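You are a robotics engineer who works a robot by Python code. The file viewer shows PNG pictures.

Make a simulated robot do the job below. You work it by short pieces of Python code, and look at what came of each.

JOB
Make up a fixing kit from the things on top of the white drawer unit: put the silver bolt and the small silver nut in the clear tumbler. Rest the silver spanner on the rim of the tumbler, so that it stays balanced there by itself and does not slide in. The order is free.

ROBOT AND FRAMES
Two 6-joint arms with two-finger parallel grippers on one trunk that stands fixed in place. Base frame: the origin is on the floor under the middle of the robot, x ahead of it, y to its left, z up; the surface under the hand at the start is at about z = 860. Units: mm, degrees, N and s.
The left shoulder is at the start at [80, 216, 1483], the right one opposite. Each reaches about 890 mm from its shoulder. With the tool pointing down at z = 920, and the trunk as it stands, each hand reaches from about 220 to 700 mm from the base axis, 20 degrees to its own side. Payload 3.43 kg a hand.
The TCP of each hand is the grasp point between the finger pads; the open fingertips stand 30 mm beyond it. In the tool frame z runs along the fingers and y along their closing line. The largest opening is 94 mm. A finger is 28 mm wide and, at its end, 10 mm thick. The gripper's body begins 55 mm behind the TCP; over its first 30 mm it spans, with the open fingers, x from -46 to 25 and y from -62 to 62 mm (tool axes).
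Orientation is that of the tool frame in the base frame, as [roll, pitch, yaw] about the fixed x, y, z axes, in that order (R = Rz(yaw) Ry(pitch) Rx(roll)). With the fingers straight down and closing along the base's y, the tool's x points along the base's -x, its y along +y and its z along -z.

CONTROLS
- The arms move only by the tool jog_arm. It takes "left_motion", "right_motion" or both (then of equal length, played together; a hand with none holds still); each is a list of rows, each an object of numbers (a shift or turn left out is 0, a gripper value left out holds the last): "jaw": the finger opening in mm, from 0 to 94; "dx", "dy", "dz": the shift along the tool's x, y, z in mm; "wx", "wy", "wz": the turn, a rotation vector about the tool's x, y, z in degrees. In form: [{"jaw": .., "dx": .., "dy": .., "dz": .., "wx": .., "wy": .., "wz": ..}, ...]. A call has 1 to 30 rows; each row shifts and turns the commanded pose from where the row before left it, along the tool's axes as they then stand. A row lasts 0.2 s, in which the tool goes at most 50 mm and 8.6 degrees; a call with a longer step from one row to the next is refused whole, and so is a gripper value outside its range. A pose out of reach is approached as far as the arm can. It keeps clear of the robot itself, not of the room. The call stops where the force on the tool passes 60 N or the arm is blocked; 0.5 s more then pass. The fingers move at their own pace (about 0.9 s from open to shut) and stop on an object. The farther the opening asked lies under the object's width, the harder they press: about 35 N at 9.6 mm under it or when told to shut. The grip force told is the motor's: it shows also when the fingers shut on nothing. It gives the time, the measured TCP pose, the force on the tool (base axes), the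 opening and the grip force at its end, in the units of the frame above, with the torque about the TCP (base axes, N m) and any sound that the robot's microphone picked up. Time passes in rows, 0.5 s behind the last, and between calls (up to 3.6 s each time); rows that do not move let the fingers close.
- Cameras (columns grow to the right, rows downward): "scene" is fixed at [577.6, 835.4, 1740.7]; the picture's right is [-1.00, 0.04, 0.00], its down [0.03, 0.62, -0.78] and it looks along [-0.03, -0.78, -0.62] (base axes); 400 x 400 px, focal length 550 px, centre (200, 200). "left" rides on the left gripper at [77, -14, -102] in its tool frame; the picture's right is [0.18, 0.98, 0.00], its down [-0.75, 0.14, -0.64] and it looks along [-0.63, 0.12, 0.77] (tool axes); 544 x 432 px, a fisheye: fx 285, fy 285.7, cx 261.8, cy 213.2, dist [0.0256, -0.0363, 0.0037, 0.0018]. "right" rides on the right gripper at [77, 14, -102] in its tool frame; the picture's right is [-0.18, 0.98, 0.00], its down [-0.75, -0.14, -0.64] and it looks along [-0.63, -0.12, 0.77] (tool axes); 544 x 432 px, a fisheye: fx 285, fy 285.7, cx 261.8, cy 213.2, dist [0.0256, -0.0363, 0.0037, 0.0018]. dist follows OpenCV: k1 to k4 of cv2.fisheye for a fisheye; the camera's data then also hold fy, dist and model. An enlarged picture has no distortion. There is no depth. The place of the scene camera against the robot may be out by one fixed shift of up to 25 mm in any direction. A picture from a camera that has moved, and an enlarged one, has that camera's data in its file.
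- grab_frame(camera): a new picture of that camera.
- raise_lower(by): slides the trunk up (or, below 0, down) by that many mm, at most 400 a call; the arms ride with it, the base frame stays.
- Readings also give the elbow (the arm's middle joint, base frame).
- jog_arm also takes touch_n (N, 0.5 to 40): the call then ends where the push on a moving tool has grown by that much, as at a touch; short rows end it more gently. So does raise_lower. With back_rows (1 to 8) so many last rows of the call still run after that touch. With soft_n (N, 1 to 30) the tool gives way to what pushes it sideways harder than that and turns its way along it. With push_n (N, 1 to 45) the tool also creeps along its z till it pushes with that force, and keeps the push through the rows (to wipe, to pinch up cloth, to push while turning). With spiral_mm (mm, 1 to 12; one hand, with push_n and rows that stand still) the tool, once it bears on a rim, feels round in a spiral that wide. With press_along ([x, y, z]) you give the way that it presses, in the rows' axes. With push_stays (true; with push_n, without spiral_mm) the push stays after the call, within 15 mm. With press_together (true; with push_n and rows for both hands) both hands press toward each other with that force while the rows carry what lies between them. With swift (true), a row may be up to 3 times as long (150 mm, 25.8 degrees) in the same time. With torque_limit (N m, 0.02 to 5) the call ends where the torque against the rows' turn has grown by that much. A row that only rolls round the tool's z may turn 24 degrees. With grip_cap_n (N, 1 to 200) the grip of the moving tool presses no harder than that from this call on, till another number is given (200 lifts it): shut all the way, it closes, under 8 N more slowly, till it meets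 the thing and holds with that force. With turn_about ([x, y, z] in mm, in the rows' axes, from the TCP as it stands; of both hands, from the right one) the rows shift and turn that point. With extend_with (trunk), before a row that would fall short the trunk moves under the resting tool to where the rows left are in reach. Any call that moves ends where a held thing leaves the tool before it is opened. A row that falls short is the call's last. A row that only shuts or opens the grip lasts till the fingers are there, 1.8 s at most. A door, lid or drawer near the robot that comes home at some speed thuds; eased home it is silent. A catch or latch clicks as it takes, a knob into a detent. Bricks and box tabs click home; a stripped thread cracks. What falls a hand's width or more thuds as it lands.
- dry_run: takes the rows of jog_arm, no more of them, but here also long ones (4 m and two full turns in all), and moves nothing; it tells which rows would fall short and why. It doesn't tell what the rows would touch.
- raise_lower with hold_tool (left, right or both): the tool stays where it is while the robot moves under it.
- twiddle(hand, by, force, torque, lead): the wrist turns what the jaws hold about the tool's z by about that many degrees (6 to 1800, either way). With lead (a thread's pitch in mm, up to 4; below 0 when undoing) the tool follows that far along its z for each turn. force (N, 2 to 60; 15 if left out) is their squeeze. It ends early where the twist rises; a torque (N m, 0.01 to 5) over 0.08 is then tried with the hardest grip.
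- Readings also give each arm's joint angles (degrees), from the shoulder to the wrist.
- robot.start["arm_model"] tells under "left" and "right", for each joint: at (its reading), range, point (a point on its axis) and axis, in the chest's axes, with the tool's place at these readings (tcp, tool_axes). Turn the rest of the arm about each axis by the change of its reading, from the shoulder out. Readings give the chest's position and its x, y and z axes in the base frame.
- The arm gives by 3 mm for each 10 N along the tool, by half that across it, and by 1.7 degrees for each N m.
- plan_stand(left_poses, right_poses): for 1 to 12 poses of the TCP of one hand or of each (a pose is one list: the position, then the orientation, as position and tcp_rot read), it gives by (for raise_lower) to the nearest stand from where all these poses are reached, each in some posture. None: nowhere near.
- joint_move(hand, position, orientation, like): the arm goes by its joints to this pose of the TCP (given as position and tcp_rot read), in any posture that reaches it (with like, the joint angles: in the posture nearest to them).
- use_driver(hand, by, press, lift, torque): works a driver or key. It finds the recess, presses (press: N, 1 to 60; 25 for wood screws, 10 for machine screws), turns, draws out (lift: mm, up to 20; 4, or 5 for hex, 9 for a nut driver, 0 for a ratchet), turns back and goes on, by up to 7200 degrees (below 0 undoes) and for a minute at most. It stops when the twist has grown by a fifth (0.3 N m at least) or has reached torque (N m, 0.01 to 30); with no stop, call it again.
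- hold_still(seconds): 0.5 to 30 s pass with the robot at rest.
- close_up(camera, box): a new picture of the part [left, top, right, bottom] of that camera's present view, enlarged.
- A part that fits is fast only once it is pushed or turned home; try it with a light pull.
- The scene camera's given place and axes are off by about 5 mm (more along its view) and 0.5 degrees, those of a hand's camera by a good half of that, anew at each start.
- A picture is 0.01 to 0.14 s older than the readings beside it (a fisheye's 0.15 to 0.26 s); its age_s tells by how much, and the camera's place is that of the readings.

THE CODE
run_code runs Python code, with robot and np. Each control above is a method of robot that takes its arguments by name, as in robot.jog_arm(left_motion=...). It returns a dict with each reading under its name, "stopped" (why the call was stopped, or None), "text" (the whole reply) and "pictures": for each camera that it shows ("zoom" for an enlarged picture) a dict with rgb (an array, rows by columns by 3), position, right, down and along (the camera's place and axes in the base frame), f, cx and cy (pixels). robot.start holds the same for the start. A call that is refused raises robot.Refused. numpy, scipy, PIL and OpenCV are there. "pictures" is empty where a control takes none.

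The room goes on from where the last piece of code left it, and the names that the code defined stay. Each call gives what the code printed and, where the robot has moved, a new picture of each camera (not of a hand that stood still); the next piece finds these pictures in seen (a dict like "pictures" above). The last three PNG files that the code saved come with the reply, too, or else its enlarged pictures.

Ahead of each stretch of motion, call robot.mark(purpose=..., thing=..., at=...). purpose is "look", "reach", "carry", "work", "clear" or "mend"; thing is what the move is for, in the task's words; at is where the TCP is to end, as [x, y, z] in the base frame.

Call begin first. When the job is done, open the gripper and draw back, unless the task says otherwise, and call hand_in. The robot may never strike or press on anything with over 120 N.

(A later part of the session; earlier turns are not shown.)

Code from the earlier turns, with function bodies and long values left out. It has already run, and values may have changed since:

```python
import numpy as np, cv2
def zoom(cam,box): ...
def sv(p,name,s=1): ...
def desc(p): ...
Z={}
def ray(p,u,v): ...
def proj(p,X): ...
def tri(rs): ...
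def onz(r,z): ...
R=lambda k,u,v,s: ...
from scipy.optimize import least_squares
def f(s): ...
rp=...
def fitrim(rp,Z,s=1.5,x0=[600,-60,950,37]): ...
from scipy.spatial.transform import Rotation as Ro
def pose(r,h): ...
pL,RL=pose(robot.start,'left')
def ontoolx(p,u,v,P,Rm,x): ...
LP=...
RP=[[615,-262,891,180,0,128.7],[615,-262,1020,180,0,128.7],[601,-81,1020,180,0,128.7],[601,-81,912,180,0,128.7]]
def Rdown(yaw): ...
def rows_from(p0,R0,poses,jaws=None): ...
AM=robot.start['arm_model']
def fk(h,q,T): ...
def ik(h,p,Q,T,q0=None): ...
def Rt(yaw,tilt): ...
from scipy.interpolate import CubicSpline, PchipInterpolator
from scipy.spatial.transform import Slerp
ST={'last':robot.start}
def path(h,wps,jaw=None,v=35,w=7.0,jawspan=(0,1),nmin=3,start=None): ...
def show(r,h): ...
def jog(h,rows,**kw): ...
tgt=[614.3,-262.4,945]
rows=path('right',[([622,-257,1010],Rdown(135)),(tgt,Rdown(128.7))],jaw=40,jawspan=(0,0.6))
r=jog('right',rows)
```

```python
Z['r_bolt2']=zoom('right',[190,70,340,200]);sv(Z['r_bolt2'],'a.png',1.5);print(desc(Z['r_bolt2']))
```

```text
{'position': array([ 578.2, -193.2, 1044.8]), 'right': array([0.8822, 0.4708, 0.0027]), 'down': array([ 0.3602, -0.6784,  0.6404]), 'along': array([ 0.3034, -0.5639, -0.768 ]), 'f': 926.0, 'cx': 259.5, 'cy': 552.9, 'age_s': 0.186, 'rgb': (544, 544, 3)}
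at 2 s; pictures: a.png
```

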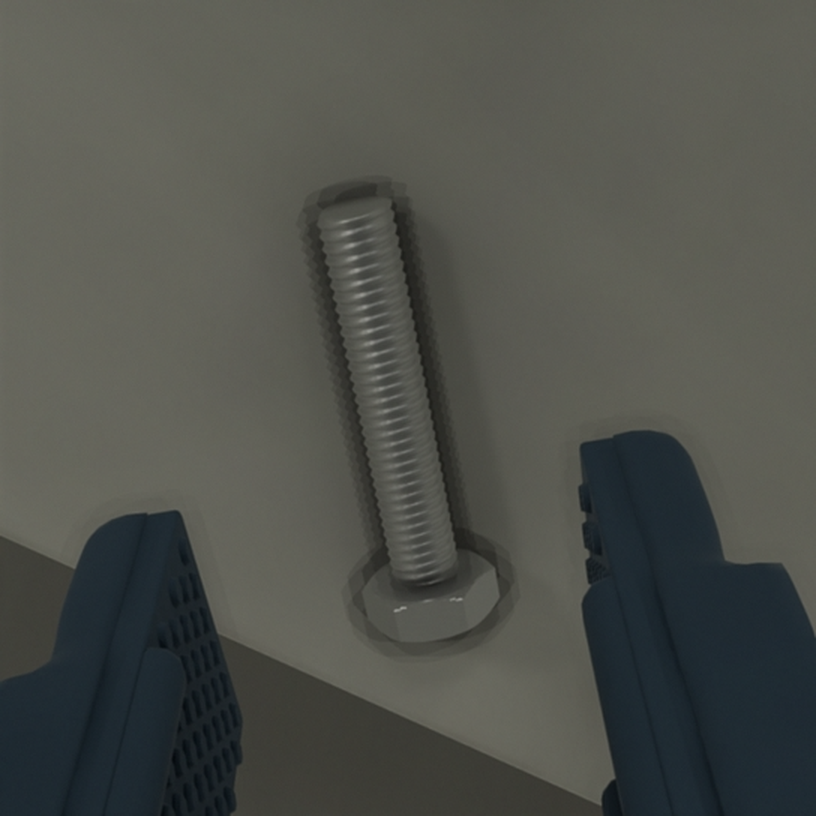

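```python
print('head flat',tri([R('r_bolt',311,575,1.5),R('r_bolt2',431,620,1.5)]))
print('tip',tri([R('r_bolt',533,238,1.5),R('r_bolt2',356,212,1.5)]))
for z in (863,865,867): print(z,'tip',onz(R('r_bolt2',356,212,1.5),z),onz(R('r_bolt',533,238,1.5),z),'neck',onz(R('r_bolt2',422,565,1.5),z+3),onz(R('r_bolt',345,555,1.5),z+3))
p,Q=pose(ST['last'],'right')
for uv in [(180,512),(582,443),(135,515),(645,431)]: print(ontoolx(Z['r_bolt2'],uv[0]/1.5,uv[1]/1.5,p,Q,14))
print(onz(R('r_bolt2',329,280,1.5),866),onz(R('r_bolt2',406,272,1.5),866))
```

```text
head flat (array([ 629.2, -280.2,  879.6]), [2.2, 2.2])
tip (array([ 597.2, -238.6,  873.2]), [1.2, 1.2])
863 tip [ 599.3 -240.5  863. ] [ 596.1 -240.3  863. ] neck [ 629.6 -278.3  866. ] [ 626.9 -278.5  866. ]
865 tip [ 599.1 -239.9  865. ] [ 596.1 -240.2  865. ] neck [ 629.  -277.4  868. ] [ 626.8 -278.1  868. ]
867 tip [ 598.8 -239.4  867. ] [ 596.2 -240.   867. ] neck [ 628.4 -276.4  870. ] [ 626.7 -277.8  870. ]
[ 14.  -20.3  31. ]
[14.  21.8 30.7]
[ 14.  -25.3  32.1]
[14.  28.1 31. ]
[ 599.7 -248.5  866. ] [ 607.8 -243.1  866. ]
at 2 s; pictures: none, as the robot has not moved
```

```python
rows=path('right',[([616.1,-262.4,893],Rdown(128.7))],jaw=28,v=20)
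r=jog('right',rows,touch_n=4)
if not r['stopped']:
    r=jog('right',[{'jaw':0}])
Z['r_g']=zoom('right',[170,90,360,260]);sv(Z['r_g'],'a.png',1.5)
```

```text
stopped None {'t': 5.0, 'right_position': [616.2, -262.5, 893.6], 'right_tcp_rot': [-179.7, 0.1, 128.7], 'right_ft_force': [-1.2, -0.1, 0.5], 'right_ft_torque': [0.0, 0.03, 0.03], 'right_gripper_width': 28.2, 'right_grasp_force': 0.0, 'right_joint angles': [4.9, 34.5, 0.0, 42.8, -0.2, -77.5, 46.4], 'right_elbow': [313.0, -233.3, 1203.8], "right joints allow a turn about the tool's z of": [120.0, -210.0], 'chest position': [0.1, 0.2, 1482.5]}
stopped None {'t': 5.8, 'right_position': [616.4, -262.5, 893.1], 'right_tcp_rot': [-179.7, 0.1, 128.7], 'right_ft_force': [-0.1, -0.5, -0.5], 'right_mean force': [0.22, 0.19, -0.04], 'right_ft_torque': [0.0, 0.0, -0.01], 'right_gripper_width': 8.4, 'right_grasp_force': 34.7, 'right_joint angles': [4.9, 34.7, 0.0, 42.5, -0.2, -77.3, 46.4], 'right_elbow': [314.1, -235.4, 1202.7], "right joints allow a turn about the tool's z of": [120.0, -210.0], 'chest position': [0.1, 0.2, 1482.5]}
at 6 s; pictures: scene, right, a.png
```

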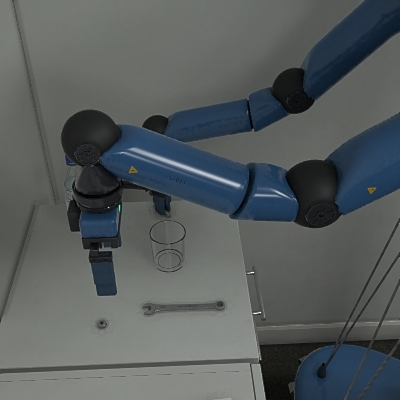

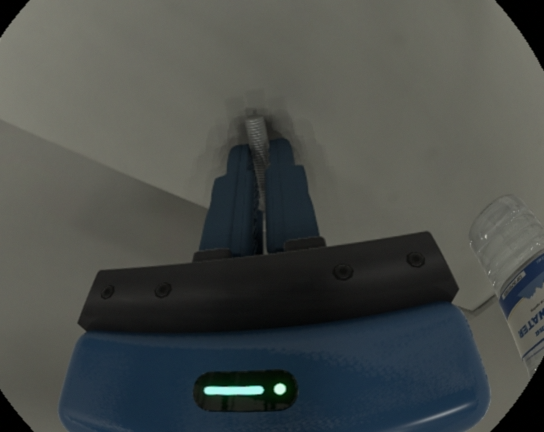

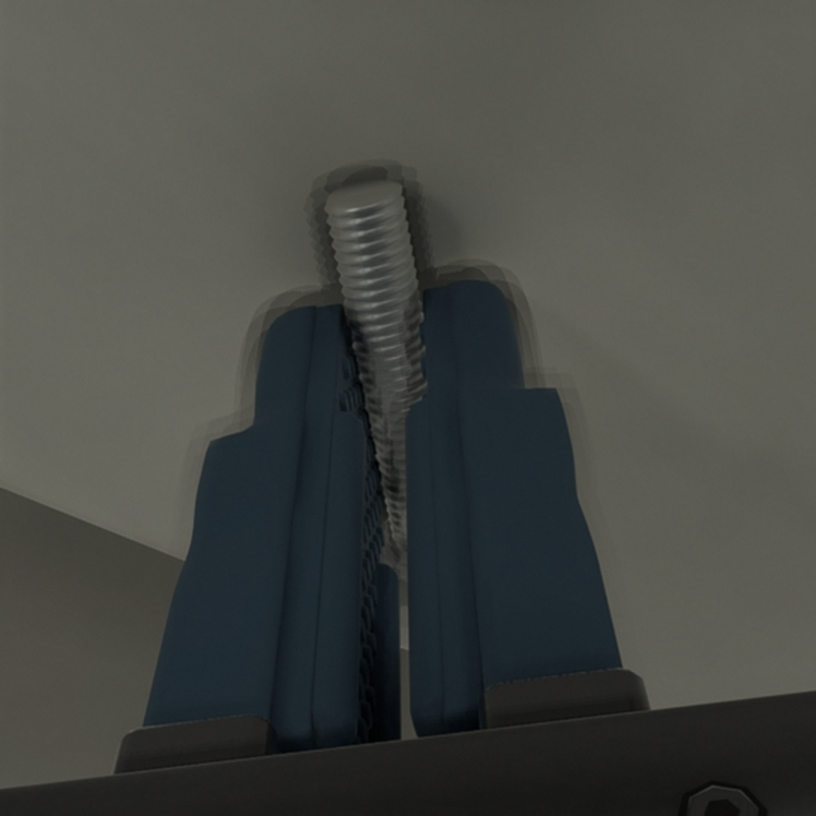

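```python
p,Q=pose(ST['last'],'right')
o,d=R('r_g',364,195,1.5);o=Q.inv().apply(o-p);d=Q.inv().apply(d);print('tip in tool',[(o+d*(zz-o[2])/d[2]).round(1) for zz in (26,28)])
Y=Rdown(128.7)
rows=path('right',[([616,-259,940],Y),([612,-222,995],Y),([605,-150,1010],Y),([600.9,-81.1,1003],Y)],v=35)
print(len(rows),robot.dry_run(right_motion=rows)['text'])
robot.mark(purpose='carry',thing='silver bolt',at=[601,-81,912])
r=jog('right',rows)
```

```text
tip in tool [array([28.3,  1.8, 26. ]), array([27.6,  1.6, 28. ])]
9 every row is in reach
stopped None {'t': 8.0, 'right_position': [600.2, -81.5, 1003.6], 'right_tcp_rot': [179.9, -0.2, 128.6], 'right_ft_force': [-0.5, -0.3, -0.7], 'right_ft_torque': [0.01, 0.02, 0.0], 'right_gripper_width': 8.4, 'right_grasp_force': 34.6, 'right_joint angles': [-14.4, 31.0, 0.0, 68.9, 0.1, -99.8, 65.8], 'right_elbow': [290.0, -162.4, 1193.2], "right joints allow a turn about the tool's z of": [100.0, -230.0], 'chest position': [0.2, 0.4, 1482.5]}
at 8 s; pictures: scene, right
```

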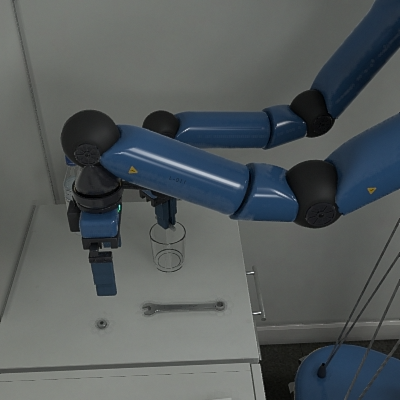

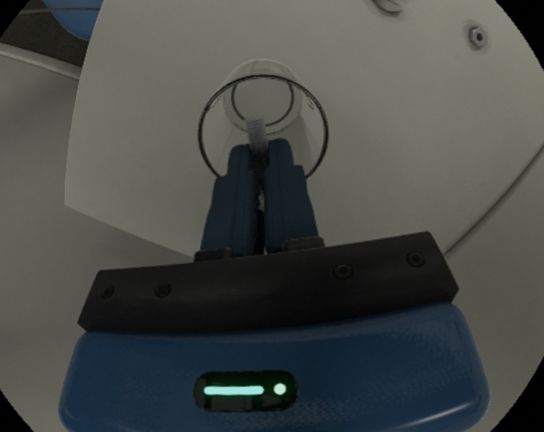

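```python
Z['r_over']=zoom('right',[180,50,350,210]);sv(Z['r_over'],'a.png',1.5)
Z['s_over']=zoom('scene',[125,190,212,277]);sv(Z['s_over'],'b.png',2)
```

```text
at 8 s; pictures: a.png, b.png
```

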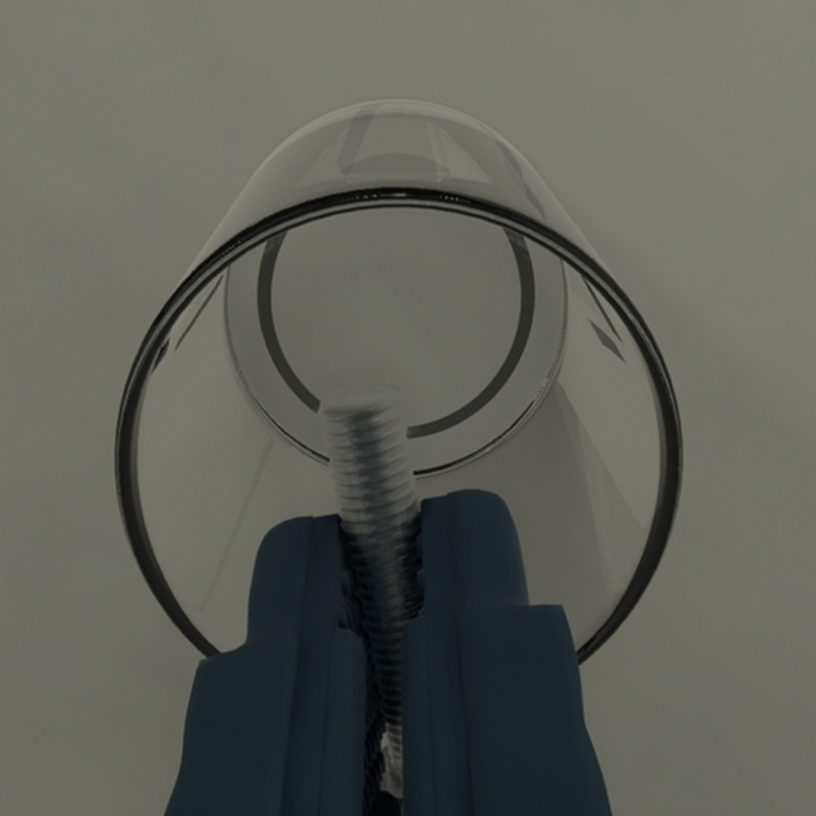

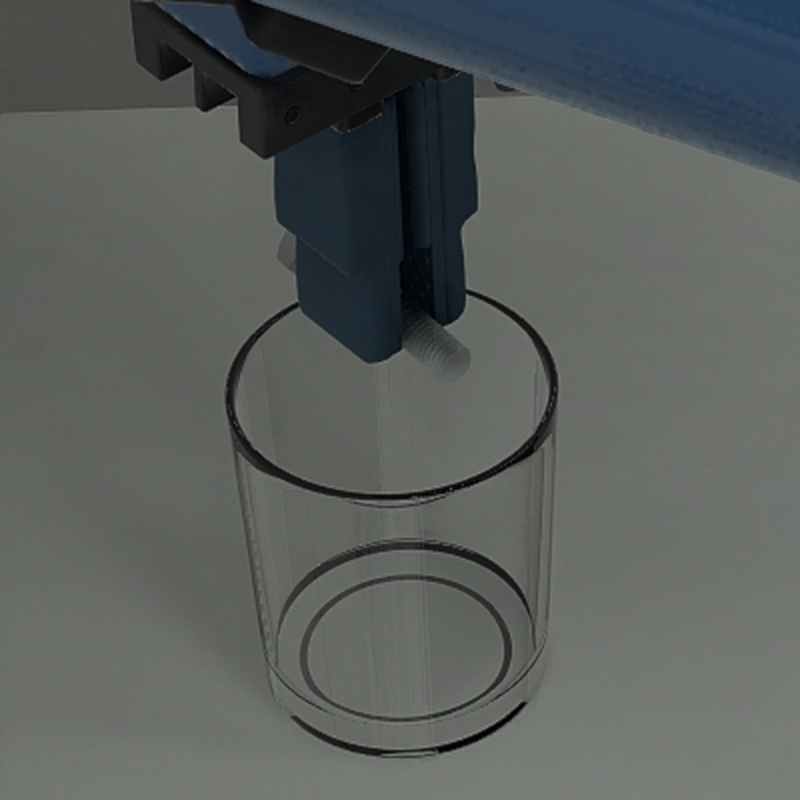

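```python
rp['r_over']=[(400,197),(300,213),(215,265),(155,342),(125,450),(140,555),(200,645),(500,215),(590,270),(650,355),(672,460),(655,560),(595,645)]
print(fitrim(rp,Z))
print(fitrim({k:rp[k] for k in('r_over','r_glass')},Z))
print(fitrim({k:rp[k] for k in('r_over','l_glass')},Z))
ring1={'r_glass':[(200,170),(245,195),(257,245),(235,315),(175,361)],'r_over':[(275,245),(265,300),(280,370),(315,410),(420,432),(480,400),(520,335),(526,280),(515,235)],'l_glass':[(470,392),(510,412),(541,455),(547,500),(525,513)]}
print('ring1',fitrim(ring1,Z,x0=[600,-80,870,25]))
ring2={'r_glass':[(215,134),(265,160),(286,225),(270,300),(235,355)],'r_over':[(226,290),(235,360),(270,425),(325,462),(430,471),(500,440),(550,380),(567,300)]}
print('ring2',fitrim(ring2,Z,x0=[600,-80,870,35]))
for z in (953,955,957):
    print(z,'outer',np.linalg.norm(onz(R('r_over',115,460,1.5),z)-onz(R('r_over',684,460,1.5),z))/2,'inner',np.linalg.norm(onz(R('r_over',137,460,1.5),z)-onz(R('r_over',660,460,1.5),z))/2)
```

```text
(array([600.8, -79.3, 954. ,  38.8]), array([-0.7, -1.2, -1.5, -1.9, -2.4, -1.5, -1.2,  0.4,  0.7,  0.7,  1.1,
        0.3, -0.3,  1.7,  2.9,  3.3,  1.4, -0. , -1. , -1.7, -2.3, -1. ,
       -1.5,  3.5,  3.1,  1.9,  0.3, -1.7, -3.2, -4.6,  3.7,  3.3,  2.2,
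        0.6, -0.6, -2.5]))
(array([600.9, -77.8, 946.9,  39.2]), array([ 0.1,  0.1, -0.3, -0.7, -0.8, -0.3,  0.1,  0.3,  0.4,  0.3,  0.3,
        1. ,  1. ,  0.1,  0.2,  0.2, -0.3, -1.1, -0.8, -1.1, -0.1, -0. ,
        0.1,  0.8,  0.5]))
(array([600.1, -74. , 961.5,  37.3]), array([ 1.6,  1.7,  1.2,  0.4, -0.7, -1.5, -2.6,  1.2,  0.5, -0.6, -2. ,
       -2.6, -3.6, -0.9,  0.7,  2. ,  3.1,  2.1,  1.6,  1.1,  0.2, -0.9,
       -0.4, -1.5]))
ring1 (array([601.1, -78.1, 866.9,  24.8]), array([ 1.3, -0.4, -1.1, -1.3,  0.3,  1.3,  0.4,  0. , -0.7, -1.5, -1. ,
        0.4,  1.7,  2.7,  0.9, -1.9, -1.9, -0.1,  1. ]))
ring2 (array([601. , -77.5, 865.3,  33.7]), array([ 0.7,  0.1,  0.1, -0.5, -0.2, -0.7, -0.4,  0.5,  0.1, -0.4,  0.2,
        0.5,  0.1]))
953 outer 38.47352986145149 inner 35.38534301091343
955 outer 38.00296041099957 inner 34.89412558010298
957 outer 37.444125039851 inner 34.44706083252966
at 8 s; pictures: none, as the robot has not moved
```

```python
Z['r_nut3']=zoom('right',[370,0,500,70]);sv(Z['r_nut3'],'a.png',1.5)
Z['l_over']=zoom('left',[20,0,110,70]);sv(Z['l_over'],'b.png',1.5)
Z['l_sp']=zoom('left',[120,0,190,50]);sv(Z['l_sp'],'c.png',1.5)
```

```text
at 8 s; pictures: a.png, b.png, c.png
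```

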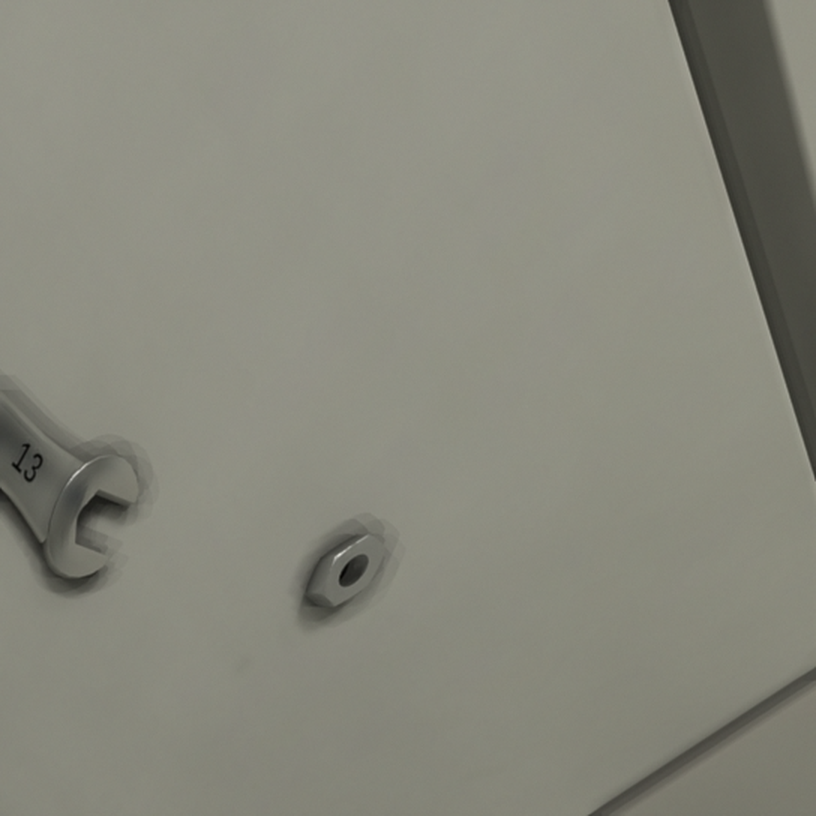

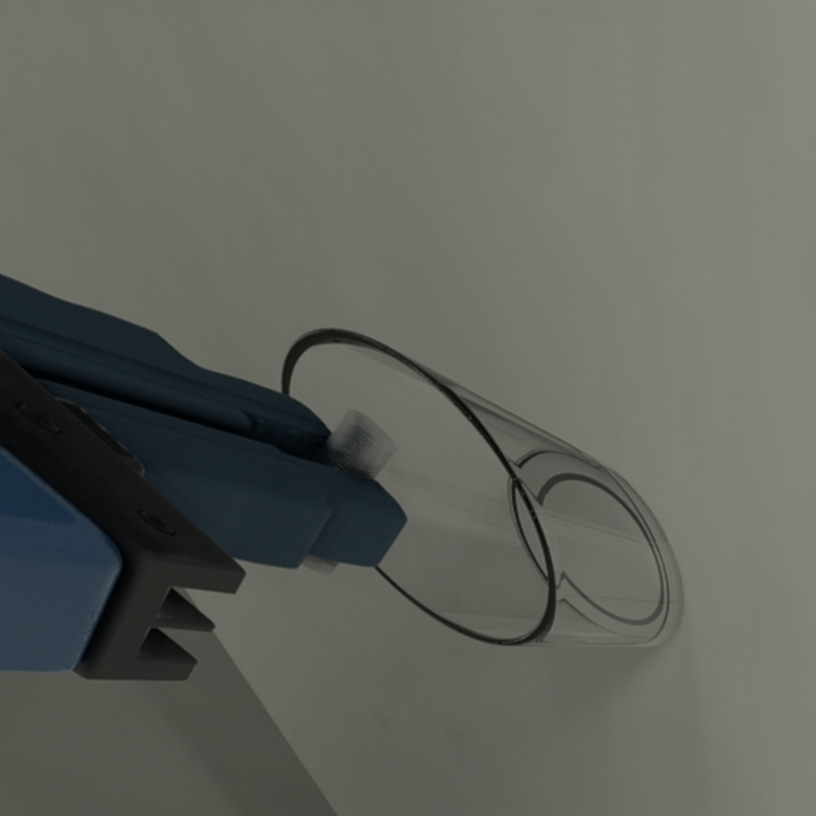

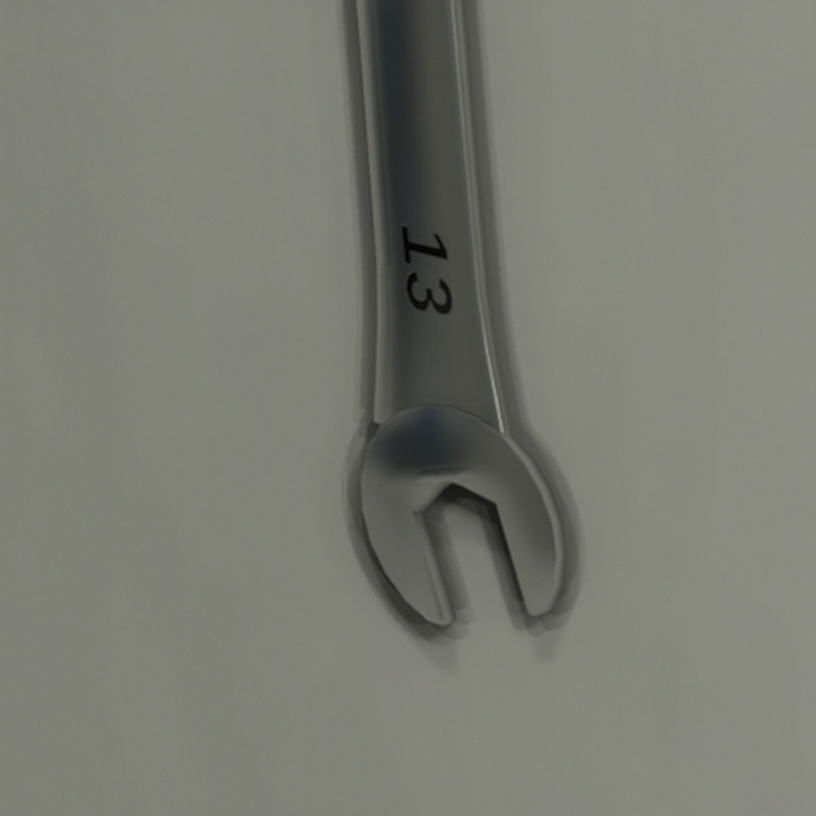

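```python
def corr(p,e,cam):
    q=dict(p);M=np.array([p['right'],p['down'],p['along']]).T
    M2=M@Ro.from_rotvec(np.radians(e[3:])).as_matrix()
    q['position']=np.array(p['position'])+M@e[:3];q['right'],q['down'],q['along']=M2.T
    return q
pO,QO=pose(ST['last'],'right')
OBS={'nut':[('l_nut',440,464,1.5),('r_nut',312,463,1.5),('s_nut',404,391,2),('r_nut3',354,570,1.5)],
 'jaw':[('l_sp',452,483,1.5),('r_nut',296,39,1.5),('s_sp',130,378,2),('r_nut3',79,515,1.5)],
 'spot':[('l_nut',245,395,1.5),('r_nut',175,468,1.5),('s_nut',436,268,2),('r_nut3',242,664,1.5)],
 'head':[('r_bolt',311,575,1.5),('r_bolt2',431,620,1.5)],
 'btip':[('r_bolt2',356,210,1.5),('s_bolt',474,446,2),('r_g',364,195,1.5)],
 'btip2':[('r_over',361,402,1.5),('s_over',455,363,2),('l_over',373,432,1.5)],
 'ring':[('l_glass',704,222,1.5),('s_sp',678,353,2)]}
X0={'nut':[739,94,868],'jaw':[640,58,865],'spot':[735,60,860],'head':[629,-280,877],'btip':[599,-240,865],'btip2':[583,-60,976],'ring':[494,57,868]}
CIR={'rim':{**{k:[(u/1.5,v/1.5) for u,v in rp[k]] for k in rp},'s_glass':[(u/2,v/2) for u,v in [(410,143),(300,168),(225,228),(205,290),(225,350),(300,395),(400,412),(500,397),(580,345),(609,275),(590,215),(520,165)]]}}
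C0={'rim':[601,-79,952,38]}
FING=[('r_bolt2',180,512,[14,-20.1,30]),('r_bolt2',582,443,[14,20.1,30]),('l_fa',636,122,[14,-47,30]),('l_fb',183,165,[14,47,30])]
TP={'r_bolt2':(np.array([615.5,-261.2,943.0]),Ro.from_euler('xyz',[179.8,0,128.7],degrees=True)),'l_fa':(pL,RL),'l_fb':(pL,RL)}
def BA(verbose=True):
    names=list(OBS);cn=list(CIR)
    x0=np.r_[np.zeros(18),np.concatenate([X0[n] for n in names]),np.concatenate([C0[n] for n in cn])].astype(float)
    def unpack(x):
        E={'s':x[:6],'l':x[6:12],'r':x[12:18]};P={n:x[18+3*i:21+3*i] for i,n in enumerate(names)};b=18+3*len(names)
        return E,P,{n:x[b+4*i:b+4*i+4] for i,n in enumerate(cn)}
    def f(x,det=False):
        E,P,C=unpack(x);res={}
        cam=lambda k:corr(Z[k],E[k[0]],k[0])
        res['prior']=np.r_[x[:3]/20,x[3:6]/0.5,x[6:9]/2.5,x[9:12]/0.3,x[12:15]/2.5,x[15:18]/0.3]
        for n in names:
            l=[]
            for k,u,v,s in OBS[n]:
                c=cam(k);o,d=ray(c,u/s,v/s);e=P[n]-o;e=e-d*(e@d);l+=[e@c['right'],e@c['down']]
            res[n]=np.array(l)/0.6
        for n in cn:
            l=[]
            for k in CIR[n]:
                c=cam(k)
                for u,v in CIR[n][k]:
                    o,d=ray(c,u,v);l.append(np.hypot(*((o+d*(C[n][2]-o[2])/d[2])[:2]-C[n][:2]))-C[n][3])
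            res[n]=np.array(l)/1.2
        l=[]
        for k,u,v,t in FING:
            c=cam(k);o,d=ray(c,u/1.5,v/1.5);e=TP[k][0]+TP[k][1].apply(t)-o;e=e-d*(e@d);l+=[e@c['right'],e@c['down']]
        res['fing']=np.array(l)/0.7
        return res if det else np.concatenate(list(res.values()))
    r=least_squares(f,x0);E,P,C=unpack(r.x);sd=np.sqrt(np.diag(np.linalg.inv(r.jac.T@r.jac)));_,Ps,Cs=unpack(sd)
    if verbose:
        for k in E:print(k,E[k].round(2))
        for k in P:print(k,P[k].round(1),Ps[k].round(1))
        for k in C:print(k,C[k].round(1),Cs[k].round(1))
        for k,v in f(r.x,True).items():print(k,v.round(1))
    return E,P,C
E,P,C=BA()
print('tip in tool',QO.inv().apply(P['btip2']-pO))
```

```text
s [  6.53 -15.81  -2.17   0.15   0.02   0.18]
l [ 0.5  -2.96  4.61 -0.19  0.16  0.45]
r [-1.78  0.19  3.49  0.02  0.49 -0.11]
nut [739.8  97.7 863.7] [1.1 0.7 2.6]
jaw [640.2  60.3 861.2] [0.7 0.7 2.4]
spot [737.3  64.1 855.4] [1.  0.7 2.6]
head [ 631.1 -281.   877.6] [1.1 1.6 3.4]
btip [ 600.9 -243.9  856.9] [0.7 1.2 2.9]
btip2 [587.1 -61.5 971. ] [0.7 1.3 2.3]
ring [496.3  63.6 867.6] [1.1 1.5 3.2]
rim [601.8 -79.  946.5  38.9] [0.6 0.7 1.7 0.2]
prior [ 0.3 -0.8 -0.1  0.3  0.   0.4  0.2 -1.2  1.8 -0.6  0.5  1.5 -0.7  0.1
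  1.4  0.1  1.6 -0.4]
nut [ 0.2  0.2 -0.  -1.1 -0.6 -0.3  0.3  0.1]
jaw [-1.1  0.1  0.2 -0.4 -0.3  0.7  0.1 -0.6]
spot [ 0.8  0.4 -0.3 -0.1  0.9 -0.1  0.3  0.7]
head [ 1.   0.8 -1.1  0.3]
btip [ 0.4  0.9 -0.4 -0.2 -0.7 -1.3]
btip2 [ 0.3  1.3 -0.8 -1.8  3.3 -1.1]
ring [-0.1 -0.3 -0.1  0.1]
rim [-0.2  0.   0.3  0.1 -0.5 -0.2 -0.5  0.2  0.  -0.   0.4  0.1 -0.2 -0.3
 -0.3 -0.  -0.8 -0.5  0.3  0.6  0.4  1.1 -0.1  0.1  0.3  0.  -0.2 -0.3
 -0.   0.1  0.1 -0.  -0.3 -0.5  0.1  0.1  0.7  0.6  0.4  0.5  0.9 -0.4
 -0.7 -0.2 -0.3 -0.5 -0.1 -0.2]
fing [ 0.2 -0.8 -0.6 -0.6 -0.   0.4 -0.8 -0.3]
tip in tool [23.70464655  2.23124971 32.69420594]
at 8 s; pictures: none, as the robot has not moved
```

```python
OBS['fA']=[('r_over',563,605,1.5),('s_over',351,277,2),('l_over',331,510,1.5)]
OBS['fB']=[('r_over',200,661,1.5),('s_over',477,212,2),('l_over',160,335,1.5)]
OBS['fC']=[('s_over',277,221,2),('l_over',299,568,1.5)]
for n,t in dict(fA=[14,20,-1],fB=[14,-20,-1],fC=[-14,20,-1]).items(): X0[n]=pO+QO.apply(t)
E,P,C=BA()
for n in ('btip2','fA','fB','fC'):print(n,QO.inv().apply(P[n]-pO).round(1))
print('rim in tool',QO.inv().apply(C['rim'][:3]-pO))
cam=lambda k:corr(Z[k],E[k[0]],k[0])
Zc={k:cam(k) for k in Z}
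print('ring1',fitrim(ring1,Zc,x0=[600,-80,870,25]));print('ring2',fitrim(ring2,Zc,x0=[600,-80,870,35]))
```

```text
s [  7.1  -20.99  -5.09  -0.08   0.     0.19]
l [ 0.73 -3.38  5.04 -0.27  0.08  0.52]
r [-1.69  0.51  2.96  0.01  0.45 -0.1 ]
nut [740.1  97.8 863.7] [1.1 0.7 2.6]
jaw [640.3  60.5 861.2] [0.7 0.7 2.4]
spot [737.6  64.2 855.4] [1.  0.7 2.6]
head [ 631.  -281.1  878.1] [1.1 1.6 3.4]
btip [ 601.  -244.2  856.2] [0.7 1.2 2.9]
btip2 [586.9 -61.3 971.3] [0.7 1.3 2.2]
ring [496.1  64.1 867.8] [1.1 1.4 3.1]
fA [609.8 -60.2 999.6] [0.8 1.2 2. ]
fB [580.5 -85.5 996.6] [0.7 2.3 2.9]
fC [ 628.9 -115.3  970. ] [ 1.3 17.4 15.2]
rim [601.8 -78.9 946.6  38.9] [0.6 0.7 1.6 0.2]
prior [ 0.4 -1.  -0.3 -0.2  0.   0.4  0.3 -1.4  2.  -0.9  0.3  1.7 -0.7  0.2
  1.2  0.   1.5 -0.3]
nut [ 0.3  0.4 -0.1 -1.  -0.4 -0.3  0.2  0. ]
jaw [-1.2 -0.   0.3 -0.4 -0.4  0.8  0.1 -0.7]
spot [ 0.8  0.6 -0.4  0.   1.  -0.1  0.3  0.6]
head [ 1.1  0.9 -1.2  0.3]
btip [ 0.4  1.  -0.6 -0.3 -0.8 -1.5]
btip2 [ 0.1  0.9 -0.7 -1.4  2.5 -0.8]
ring [-0.3 -0.9 -0.4  0.2]
fA [ 0.1  0.8 -0.2 -1.1  2.5 -0.3]
fB [ 0.2  0.7 -0.3 -1.   2.2 -0.3]
fC [0.6 0.  0.4 0.8]
rim [-0.2  0.1  0.3  0.2 -0.4 -0.1 -0.5  0.2  0.1 -0.   0.4  0.1 -0.4 -0.9
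 -1.  -0.6 -1.1 -0.5  0.6  1.1  0.8  1.4  0.  -0.1  0.1 -0.1 -0.3 -0.3
  0.2  0.4 -0.1 -0.2 -0.4 -0.4  0.2  0.3  1.   0.9  0.6  0.5  0.8 -0.7
 -1.1 -0.5 -0.4 -0.4  0.1  0.1]
fing [ 0.3 -1.1 -0.8 -0.8 -0.3  0.7 -0.6 -0.2]
btip2 [24.   2.2 32.4]
fA [10.7 20.8  4.1]
fB [  9.1 -17.9   7. ]
fC [-44.4   1.3  33.4]
rim in tool [ 0.89661747  2.76019766 57.0062095 ]
ring1 (array([602. , -78.9, 858.1,  26.5]), array([ 0. ,  0.4,  0.6,  0.1, -0.8, -0.7, -0.4,  0.8,  1. ,  0.5, -0. ,
       -0.5, -0.4, -0.3, -1.1, -0.5,  0.8,  1.1, -0.8]))
ring2 (array([601.8, -78.4, 867. ,  33.2]), array([ 0.2, -0.2,  0. , -0.1,  0.5, -0.3, -0.1,  0.6,  0.1, -0.6, -0.1,
        0.2, -0.3]))
at 8 s; pictures: none, as the robot has not moved
```

```python
TP['r_over']=TP['s_over']=TP['l_over']=(pO,QO)
for n in('fA','fB','fC','btip2'): OBS.pop(n)
# tool-frame positions from the close hand camera
print([ontoolx(Z['r_over'],u/1.5,v/1.5,pO,QO,x) for u,v in [(563,605),(200,661)] for x in (12,14)])
FING+= [('r_over',563,605,[13,19.8,0]),('s_over',351,277,[13,19.8,0]),('l_over',331,510,[13,19.8,0]),
        ('r_over',200,661,[13,-19.8,0]),('s_over',477,212,[13,-19.8,0]),('l_over',160,335,[13,-19.8,0]),
        ('s_over',277,221,[-13,19.8,0]),('l_over',299,568,[-13,19.8,0])]
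# the scene picture was saved at 2x
FING=[(k,u*(0.75 if k[0]=='s' else 1),v*(0.75 if k[0]=='s' else 1),t) for k,u,v,t in FING]
E,P,C=BA()
print('rim in tool',QO.inv().apply(C['rim'][:3]-pO))
Zc={k:cam(k) for k in Z}
print('ring1',fitrim(ring1,Zc,x0=[600,-80,870,25]));print('ring2',fitrim(ring2,Zc,x0=[600,-80,870,35]))
```

```text
[array([12. , 22.1,  4.3]), array([14. , 21.9,  1. ]), array([ 12. , -16.6,   4.7]), array([ 14. , -15.6,   1.4])]
s [ 14.46 -23.42  -3.68  -0.09  -0.22   0.48]
l [ 1.27 -2.74  3.17 -0.18 -0.14  0.57]
r [-3.74  1.59 -0.04  0.14  0.71  0.09]
nut [737.6  97.9 869.1] [0.9 0.7 2. ]
jaw [638.3  60.9 866.2] [0.6 0.7 1.7]
spot [735.2  64.4 860.7] [0.9 0.7 1.9]
head [ 629.3 -280.5  880.7] [1.  1.5 3. ]
btip [ 599.1 -243.   860.4] [0.6 1.1 2.6]
ring [494.5  63.9 870.9] [1.1 1.4 2.8]
rim [599.7 -78.4 950.2  38.9] [0.4 0.7 1.  0.2]
prior [ 0.7 -1.2 -0.2 -0.2 -0.4  1.   0.5 -1.1  1.3 -0.6 -0.5  1.9 -1.5  0.6
 -0.   0.5  2.4  0.3]
nut [ 0.7  0.8  0.  -1.2 -0.3 -0.5 -0.1  0.3]
jaw [-0.9 -0.1  0.4 -0.3 -0.6  0.5 -0.3 -0.5]
spot [ 1.1  1.1 -0.1 -0.2  1.2 -0.3 -0.2  1. ]
head [ 1.3  1.1 -1.4  0.3]
btip [ 0.2  0.9 -0.7 -0.3 -0.6 -1.5]
ring [-0.3 -0.9 -0.4  0.3]
rim [-0.3 -0.1  0.2  0.1 -0.4 -0.  -0.2  0.6  0.5  0.3  0.6  0.1 -0.4 -0.8
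 -0.9 -0.6 -1.2 -0.6  0.5  1.   0.8  1.4 -0.   0.2  0.3 -0.1 -0.4 -0.7
 -0.4 -0.3  0.2  0.2 -0.  -0.1  0.4  0.3  1.1  0.9  0.4  0.1  0.3 -1.2
 -1.4 -0.5 -0.2 -0.1  0.3  0.2]
fing [ 2.8 -1.2  0.4 -0.7  0.5  0.9 -1.4 -0.4  0.5  0.6 -1.1 -0.7  2.1 -0.5
 -2.5  1.4  1.2 -3.5  0.9 -1.5  0.5 -0.   2.4 -1.2]
rim in tool [ 2.49409804  1.4474723  53.44458683]
ring1 (array([600.3, -77.8, 862.6,  26.2]), array([ 0.4,  0.2,  0.2, -0.4, -0.7, -0.7, -0.6,  0.5,  0.7,  0.5,  0.2,
       -0. ,  0.1,  0.3, -0.4, -0.3,  0.6,  0.7, -1.1]))
ring2 (array([600.3, -77.4, 869.7,  33.3]), array([ 0.6, -0. ,  0. , -0.4,  0.1, -0.6, -0.3,  0.5,  0. , -0.4,  0.1,
        0.4, -0.1]))
at 8 s; pictures: none, as the robot has not moved
```

```python
rows=path('right',[([600.3,-78.5,985],Y),([600.3,-78.5,950],Y)],v=20)
rows=path('right',[([600.3,-78.6,985],Y),([600.3,-78.5,911],Y)],v=15)
r=jog('right',rows,touch_n=3)
Z['r_in']=zoom('right',[150,40,380,260]);sv(Z['r_in'],'a.png',1.5)
Z['s_in']=zoom('scene',[125,195,212,282]);sv(Z['s_in'],'b.png',2)
```

```text
stopped None {'t': 12.2, 'right_position': [601.2, -78.9, 911.0], 'right_tcp_rot': [179.8, -0.2, 128.6], 'right_ft_force': [0.1, -0.9, 0.0], 'right_ft_torque': [0.01, 0.02, -0.05], 'right_gripper_width': 8.4, 'right_grasp_force': 34.7, 'right_joint angles': [-14.7, 33.2, 0.0, 48.4, 0.2, -81.5, 66.0], 'right_elbow': [303.8, -157.4, 1203.4], "right joints allow a turn about the tool's z of": [100.0, -230.0], 'chest position': [0.3, 0.4, 1482.5]}
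at 12 s; pictures: scene, right, a.png, b.png
```

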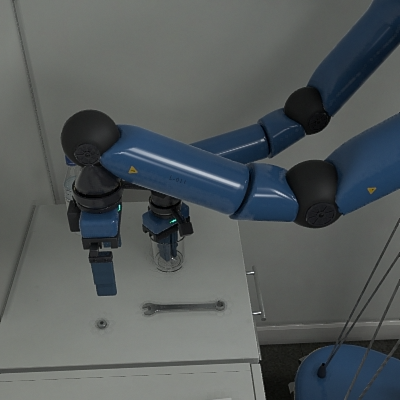

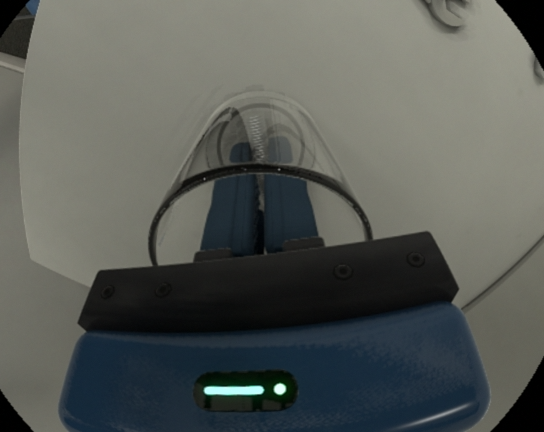

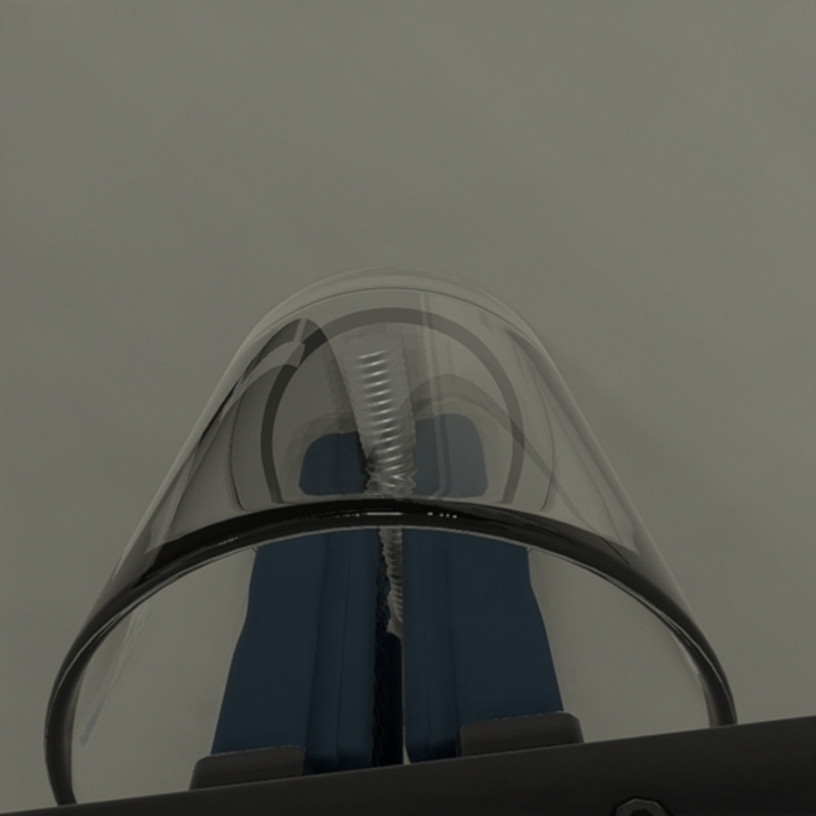

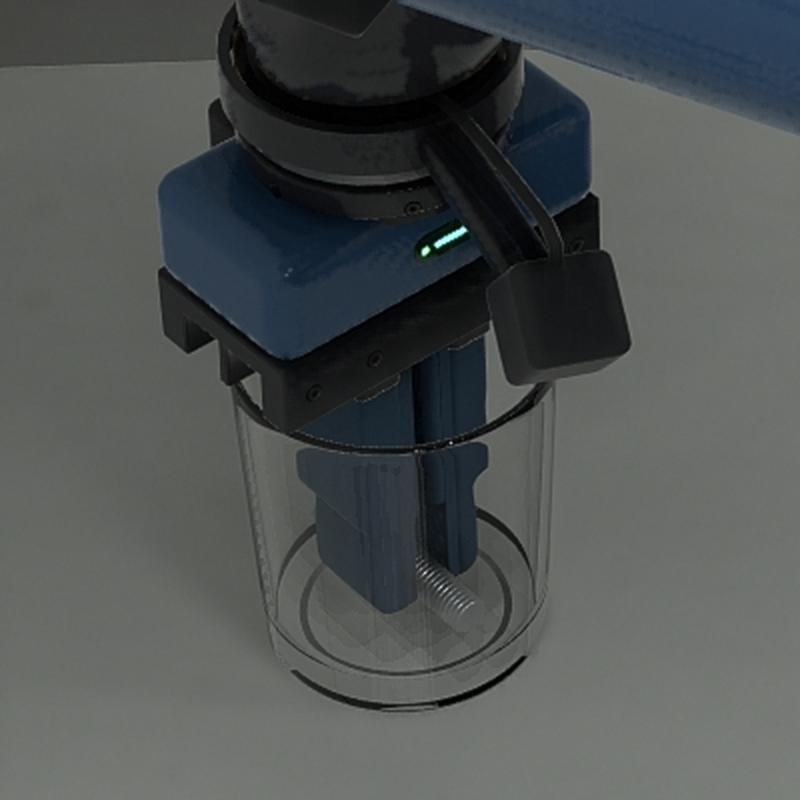

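```python
park=[590,-295,1085]
robot.mark(purpose='clear',thing='silver bolt',at=park)
r=jog('right',[{'jaw':17}])
Z['s_rel']=zoom('scene',[125,195,212,282]);sv(Z['s_rel'],'a.png',2)
p,Q=pose(r,'right')
rows=path('right',[([p[0],p[1],955],Y),([p[0],p[1],998],Y),([598,-130,1050],Rdown(145)),(park,Rdown(192))],v=35)
print(len(rows),robot.dry_run(right_motion=rows)['text'])
r=jog('right',rows)
Z['s_b']=zoom('scene',[125,195,212,282]);sv(Z['s_b'],'b.png',2)
```

```text
stopped None {'t': 12.9, 'right_position': [601.2, -78.6, 910.7], 'right_tcp_rot': [-179.8, 0.4, 128.6], 'right_ft_force': [-0.1, -0.1, 1.0], 'right_mean force': [0.02, 0.24, -0.2], 'right_ft_torque': [0.01, 0.01, 0.0], 'right_gripper_width': 17.1, 'right_grasp_force': 0.0, 'right_joint angles': [-14.8, 33.4, 0.0, 47.9, -0.3, -81.4, 66.2], 'right_elbow': [303.9, -154.0, 1201.8], "right joints allow a turn about the tool's z of": [100.0, -230.0], 'chest position': [0.1, 0.4, 1482.5]}
13 every row is in reach
stopped None {'t': 16.1, 'right_position': [589.7, -296.5, 1084.2], 'right_tcp_rot': [179.9, 0.3, -167.9], 'right_ft_force': [-0.2, 0.7, -0.3], 'right_ft_torque': [0.02, 0.01, -0.01], 'right_gripper_width': 17.1, 'right_grasp_force': 0.1, 'right_joint angles': [9.2, 29.9, 0.0, 85.5, 0.3, -115.1, -21.3], 'right_elbow': [288.6, -250.9, 1186.2], "right joints allow a turn about the tool's z of": [190.0, -150.0], 'chest position': [0.1, 0.5, 1482.5]}
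at 16 s; pictures: scene, right, a.png, b.png
```

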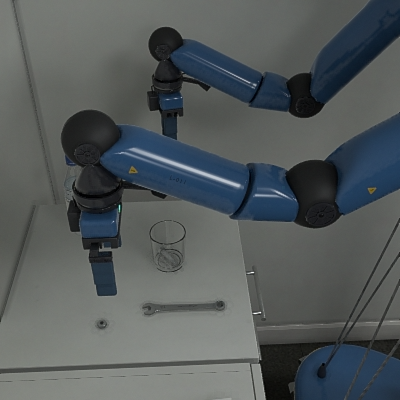

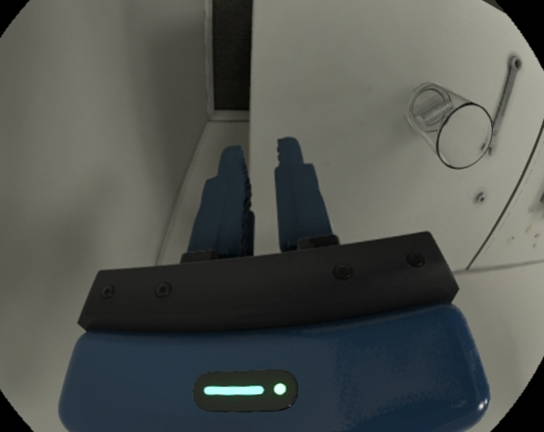

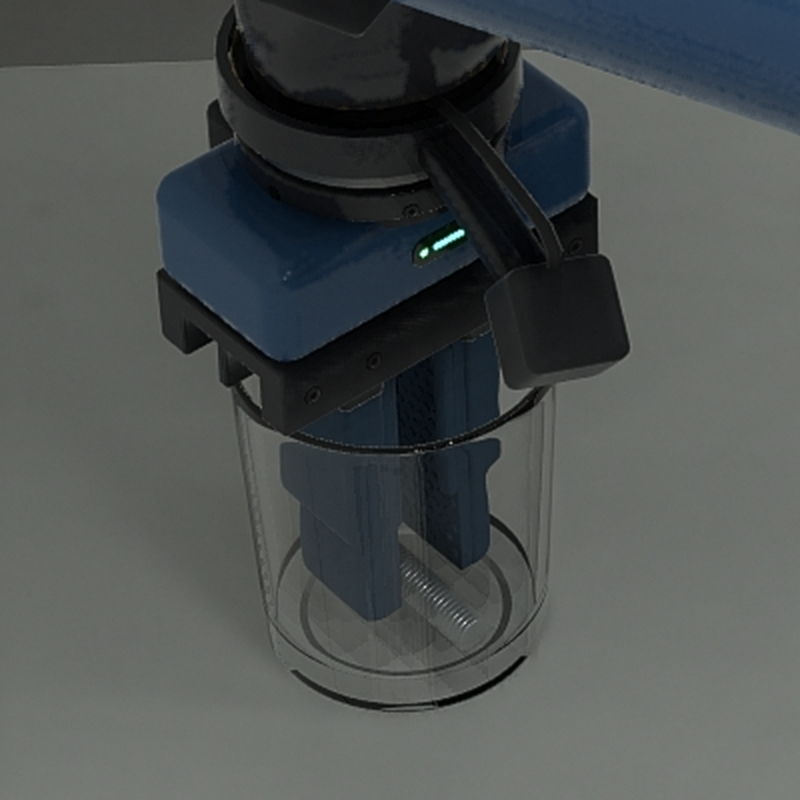

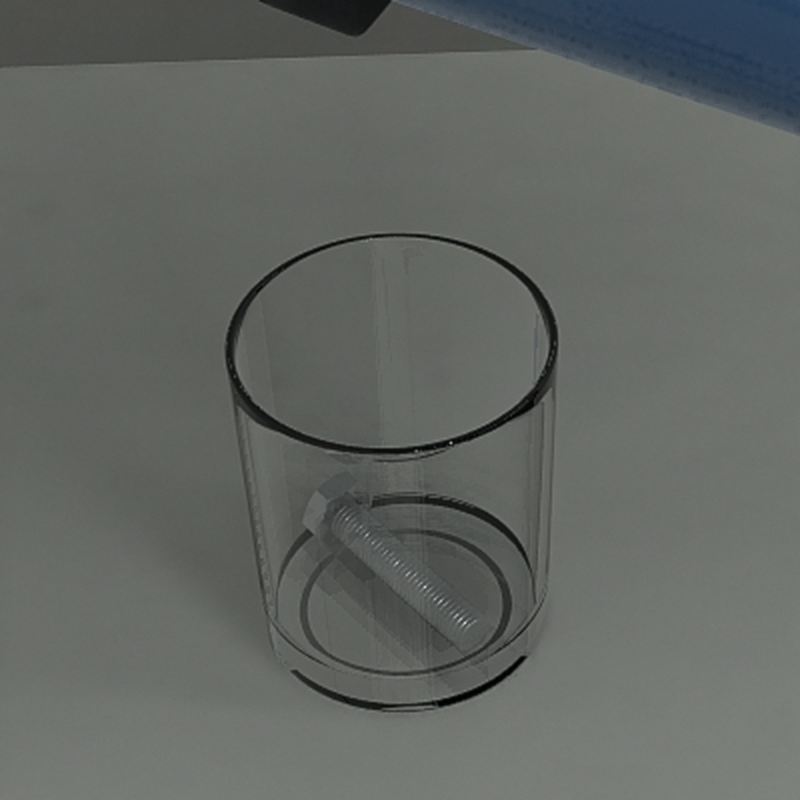

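```python
for T in (-115,-125,-135):
    print('T',T)
    for nm,p,Q in [('nut12',[738,97,891],Rt(184,12)),('nut14',[737,97,891],Rt(184,14)),('over',[601,-79,998],Rdown(180)),('mid',[610,-15,992],Rdown(180)),('mid2',[590,20,960],Rdown(180)),('sp',[568,60,890],Rdown(180))]:
        print(nm,ik('left',np.array(p),Q,T))
Z['r_park']=zoom('right',[395,45,540,215]);sv(Z['r_park'],'a.png',1.5)
```

```text
T -115
nut12 (array([-11.,  60.,  -0.,  12.,  -4., -61.,  17.]), 1.6)
nut14 (array([-11.,  54.,   0.,  26.,  -4., -66.,  17.]), 0.0)
over (array([ -29.,   46.,    0.,   62.,    0., -108.,   29.]), 0.0)
mid (array([ -23.,   41.,   -0.,   69.,    0., -110.,   24.]), 0.0)
mid2 (array([ -21.,   34.,    0.,   76.,    0., -110.,   21.]), 0.0)
sp (array([ -18.,   26.,    0.,   76.,    0., -103.,   18.]), 0.0)
T -125
nut12 (array([-11.,  57.,  -0.,  21.,  -3., -67.,  16.]), 0.0)
nut14 (array([-11.,  52.,  -0.,  31.,  -4., -70.,  16.]), 0.0)
over (array([ -29.,   46.,    0.,   63.,    0., -109.,   29.]), 0.0)
mid (array([ -23.,   42.,   -0.,   70.,    0., -112.,   24.]), 0.0)
mid2 (array([ -21.,   35.,    0.,   77.,    0., -112.,   21.]), 0.0)
sp (array([ -18.,   27.,    0.,   78.,    0., -105.,   18.]), 0.0)
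T -135
nut12 (array([-11.,  55.,  -0.,  28.,  -3., -71.,  16.]), 0.0)
nut14 (array([-11.,  51.,   0.,  34.,  -4., -72.,  16.]), 0.0)
over (array([ -29.,   47.,   -0.,   64.,    0., -111.,   29.]), 0.0)
mid (array([ -23.,   42.,   -0.,   71.,    0., -113.,   24.]), 0.0)
mid2 (array([ -21.,   35.,   -0.,   78.,    0., -113.,   21.]), 0.0)
sp (array([ -18.,   27.,    0.,   79.,    0., -106.,   18.]), 0.0)
at 16 s; pictures: a.png
```

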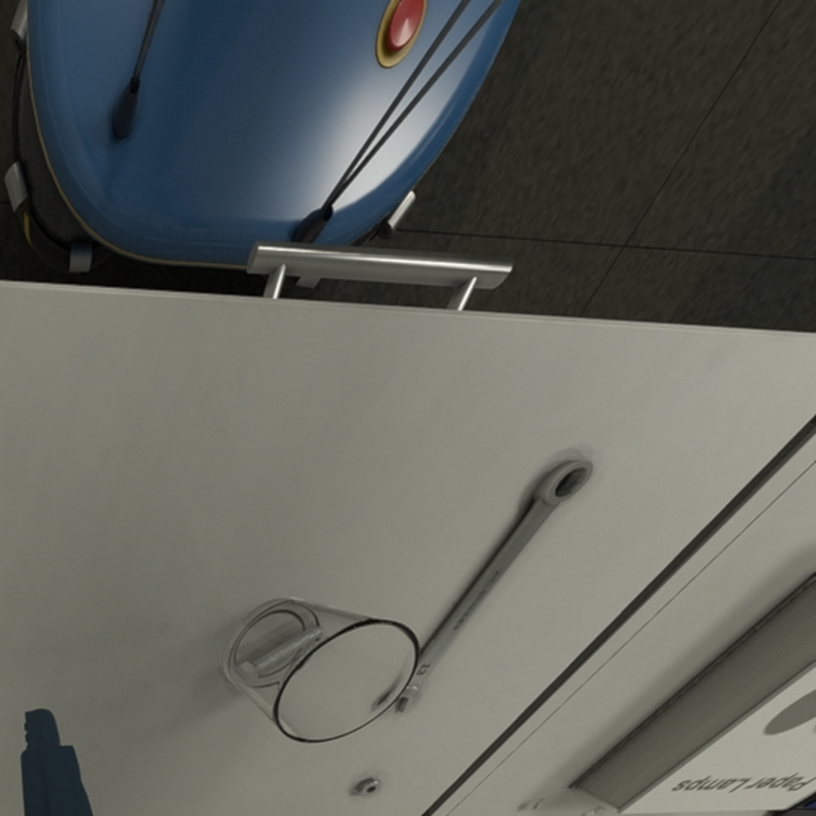

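```python
robot.mark(purpose='reach',thing='small silver nut',at=[737,97,892])
r=robot.raise_lower(by=-130);ST['last']=r;show(r,'left');show(r,'right')
QN=Rt(184,13)
rows=path('left',[([722,125,975],Rt(183,10)),([733,97.5,930],QN)],jaw=36,jawspan=(0,0.8),v=30)
d=robot.dry_run(left_motion=rows)['text'];print(len(rows),d)
if 'every row' in d:
    r=jog('left',rows)
    Z['l_nut2']=zoom('left',[190,70,340,200]);sv(Z['l_nut2'],'a.png',1.5);TP['l_nut2']=pose(r,'left')
```

```text
stopped None {'t': 18.3, 'left_position': [681.6, 215.4, 1041.0], 'left_tcp_rot': [-180.0, 0.0, -179.9], 'left_ft_force': [0.5, 0.2, 0.1], 'left_ft_torque': [0.01, -0.02, 0.0], 'left_gripper_width': 94.1, 'left_grasp_force': 0.1, 'left_joint angles': [0.0, 49.4, 0.0, 65.7, 0.0, -115.1, 0.1], 'left_elbow': [377.9, 214.8, 1148.0], 'chest position': [-0.4, 0.7, 1353.1]}
stopped None {'t': 18.3, 'right_position': [590.0, -298.2, 953.8], 'right_tcp_rot': [179.9, 0.3, -167.9], 'right_ft_force': [-0.2, 0.5, 0.3], 'right_ft_torque': [0.0, -0.01, 0.0], 'right_gripper_width': 17.1, 'right_grasp_force': 0.1, 'right_joint angles': [9.3, 29.9, 0.0, 85.4, 0.3, -115.0, -21.2], 'right_elbow': [292.4, -247.4, 1062.5], 'chest position': [-0.4, 0.7, 1353.1]}
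8 every row is in reach
stopped None {'t': 20.3, 'left_position': [733.2, 97.0, 930.6], 'left_tcp_rot': [179.9, 13.0, -176.2], 'left_ft_force': [-0.1, 0.5, -0.6], 'left_ft_torque': [0.01, -0.03, 0.02], 'left_gripper_width': 36.1, 'left_grasp_force': 0.1, 'left_joint angles': [-11.4, 49.6, 0.0, 44.1, -3.6, -81.1, 15.4], 'left_elbow': [372.6, 154.5, 1149.3], "left joints allow a turn about the tool's z of": [180.0, -150.0], 'chest position': [-0.2, 0.6, 1353.1]}
at 20 s; pictures: scene, right, left, a.png
```

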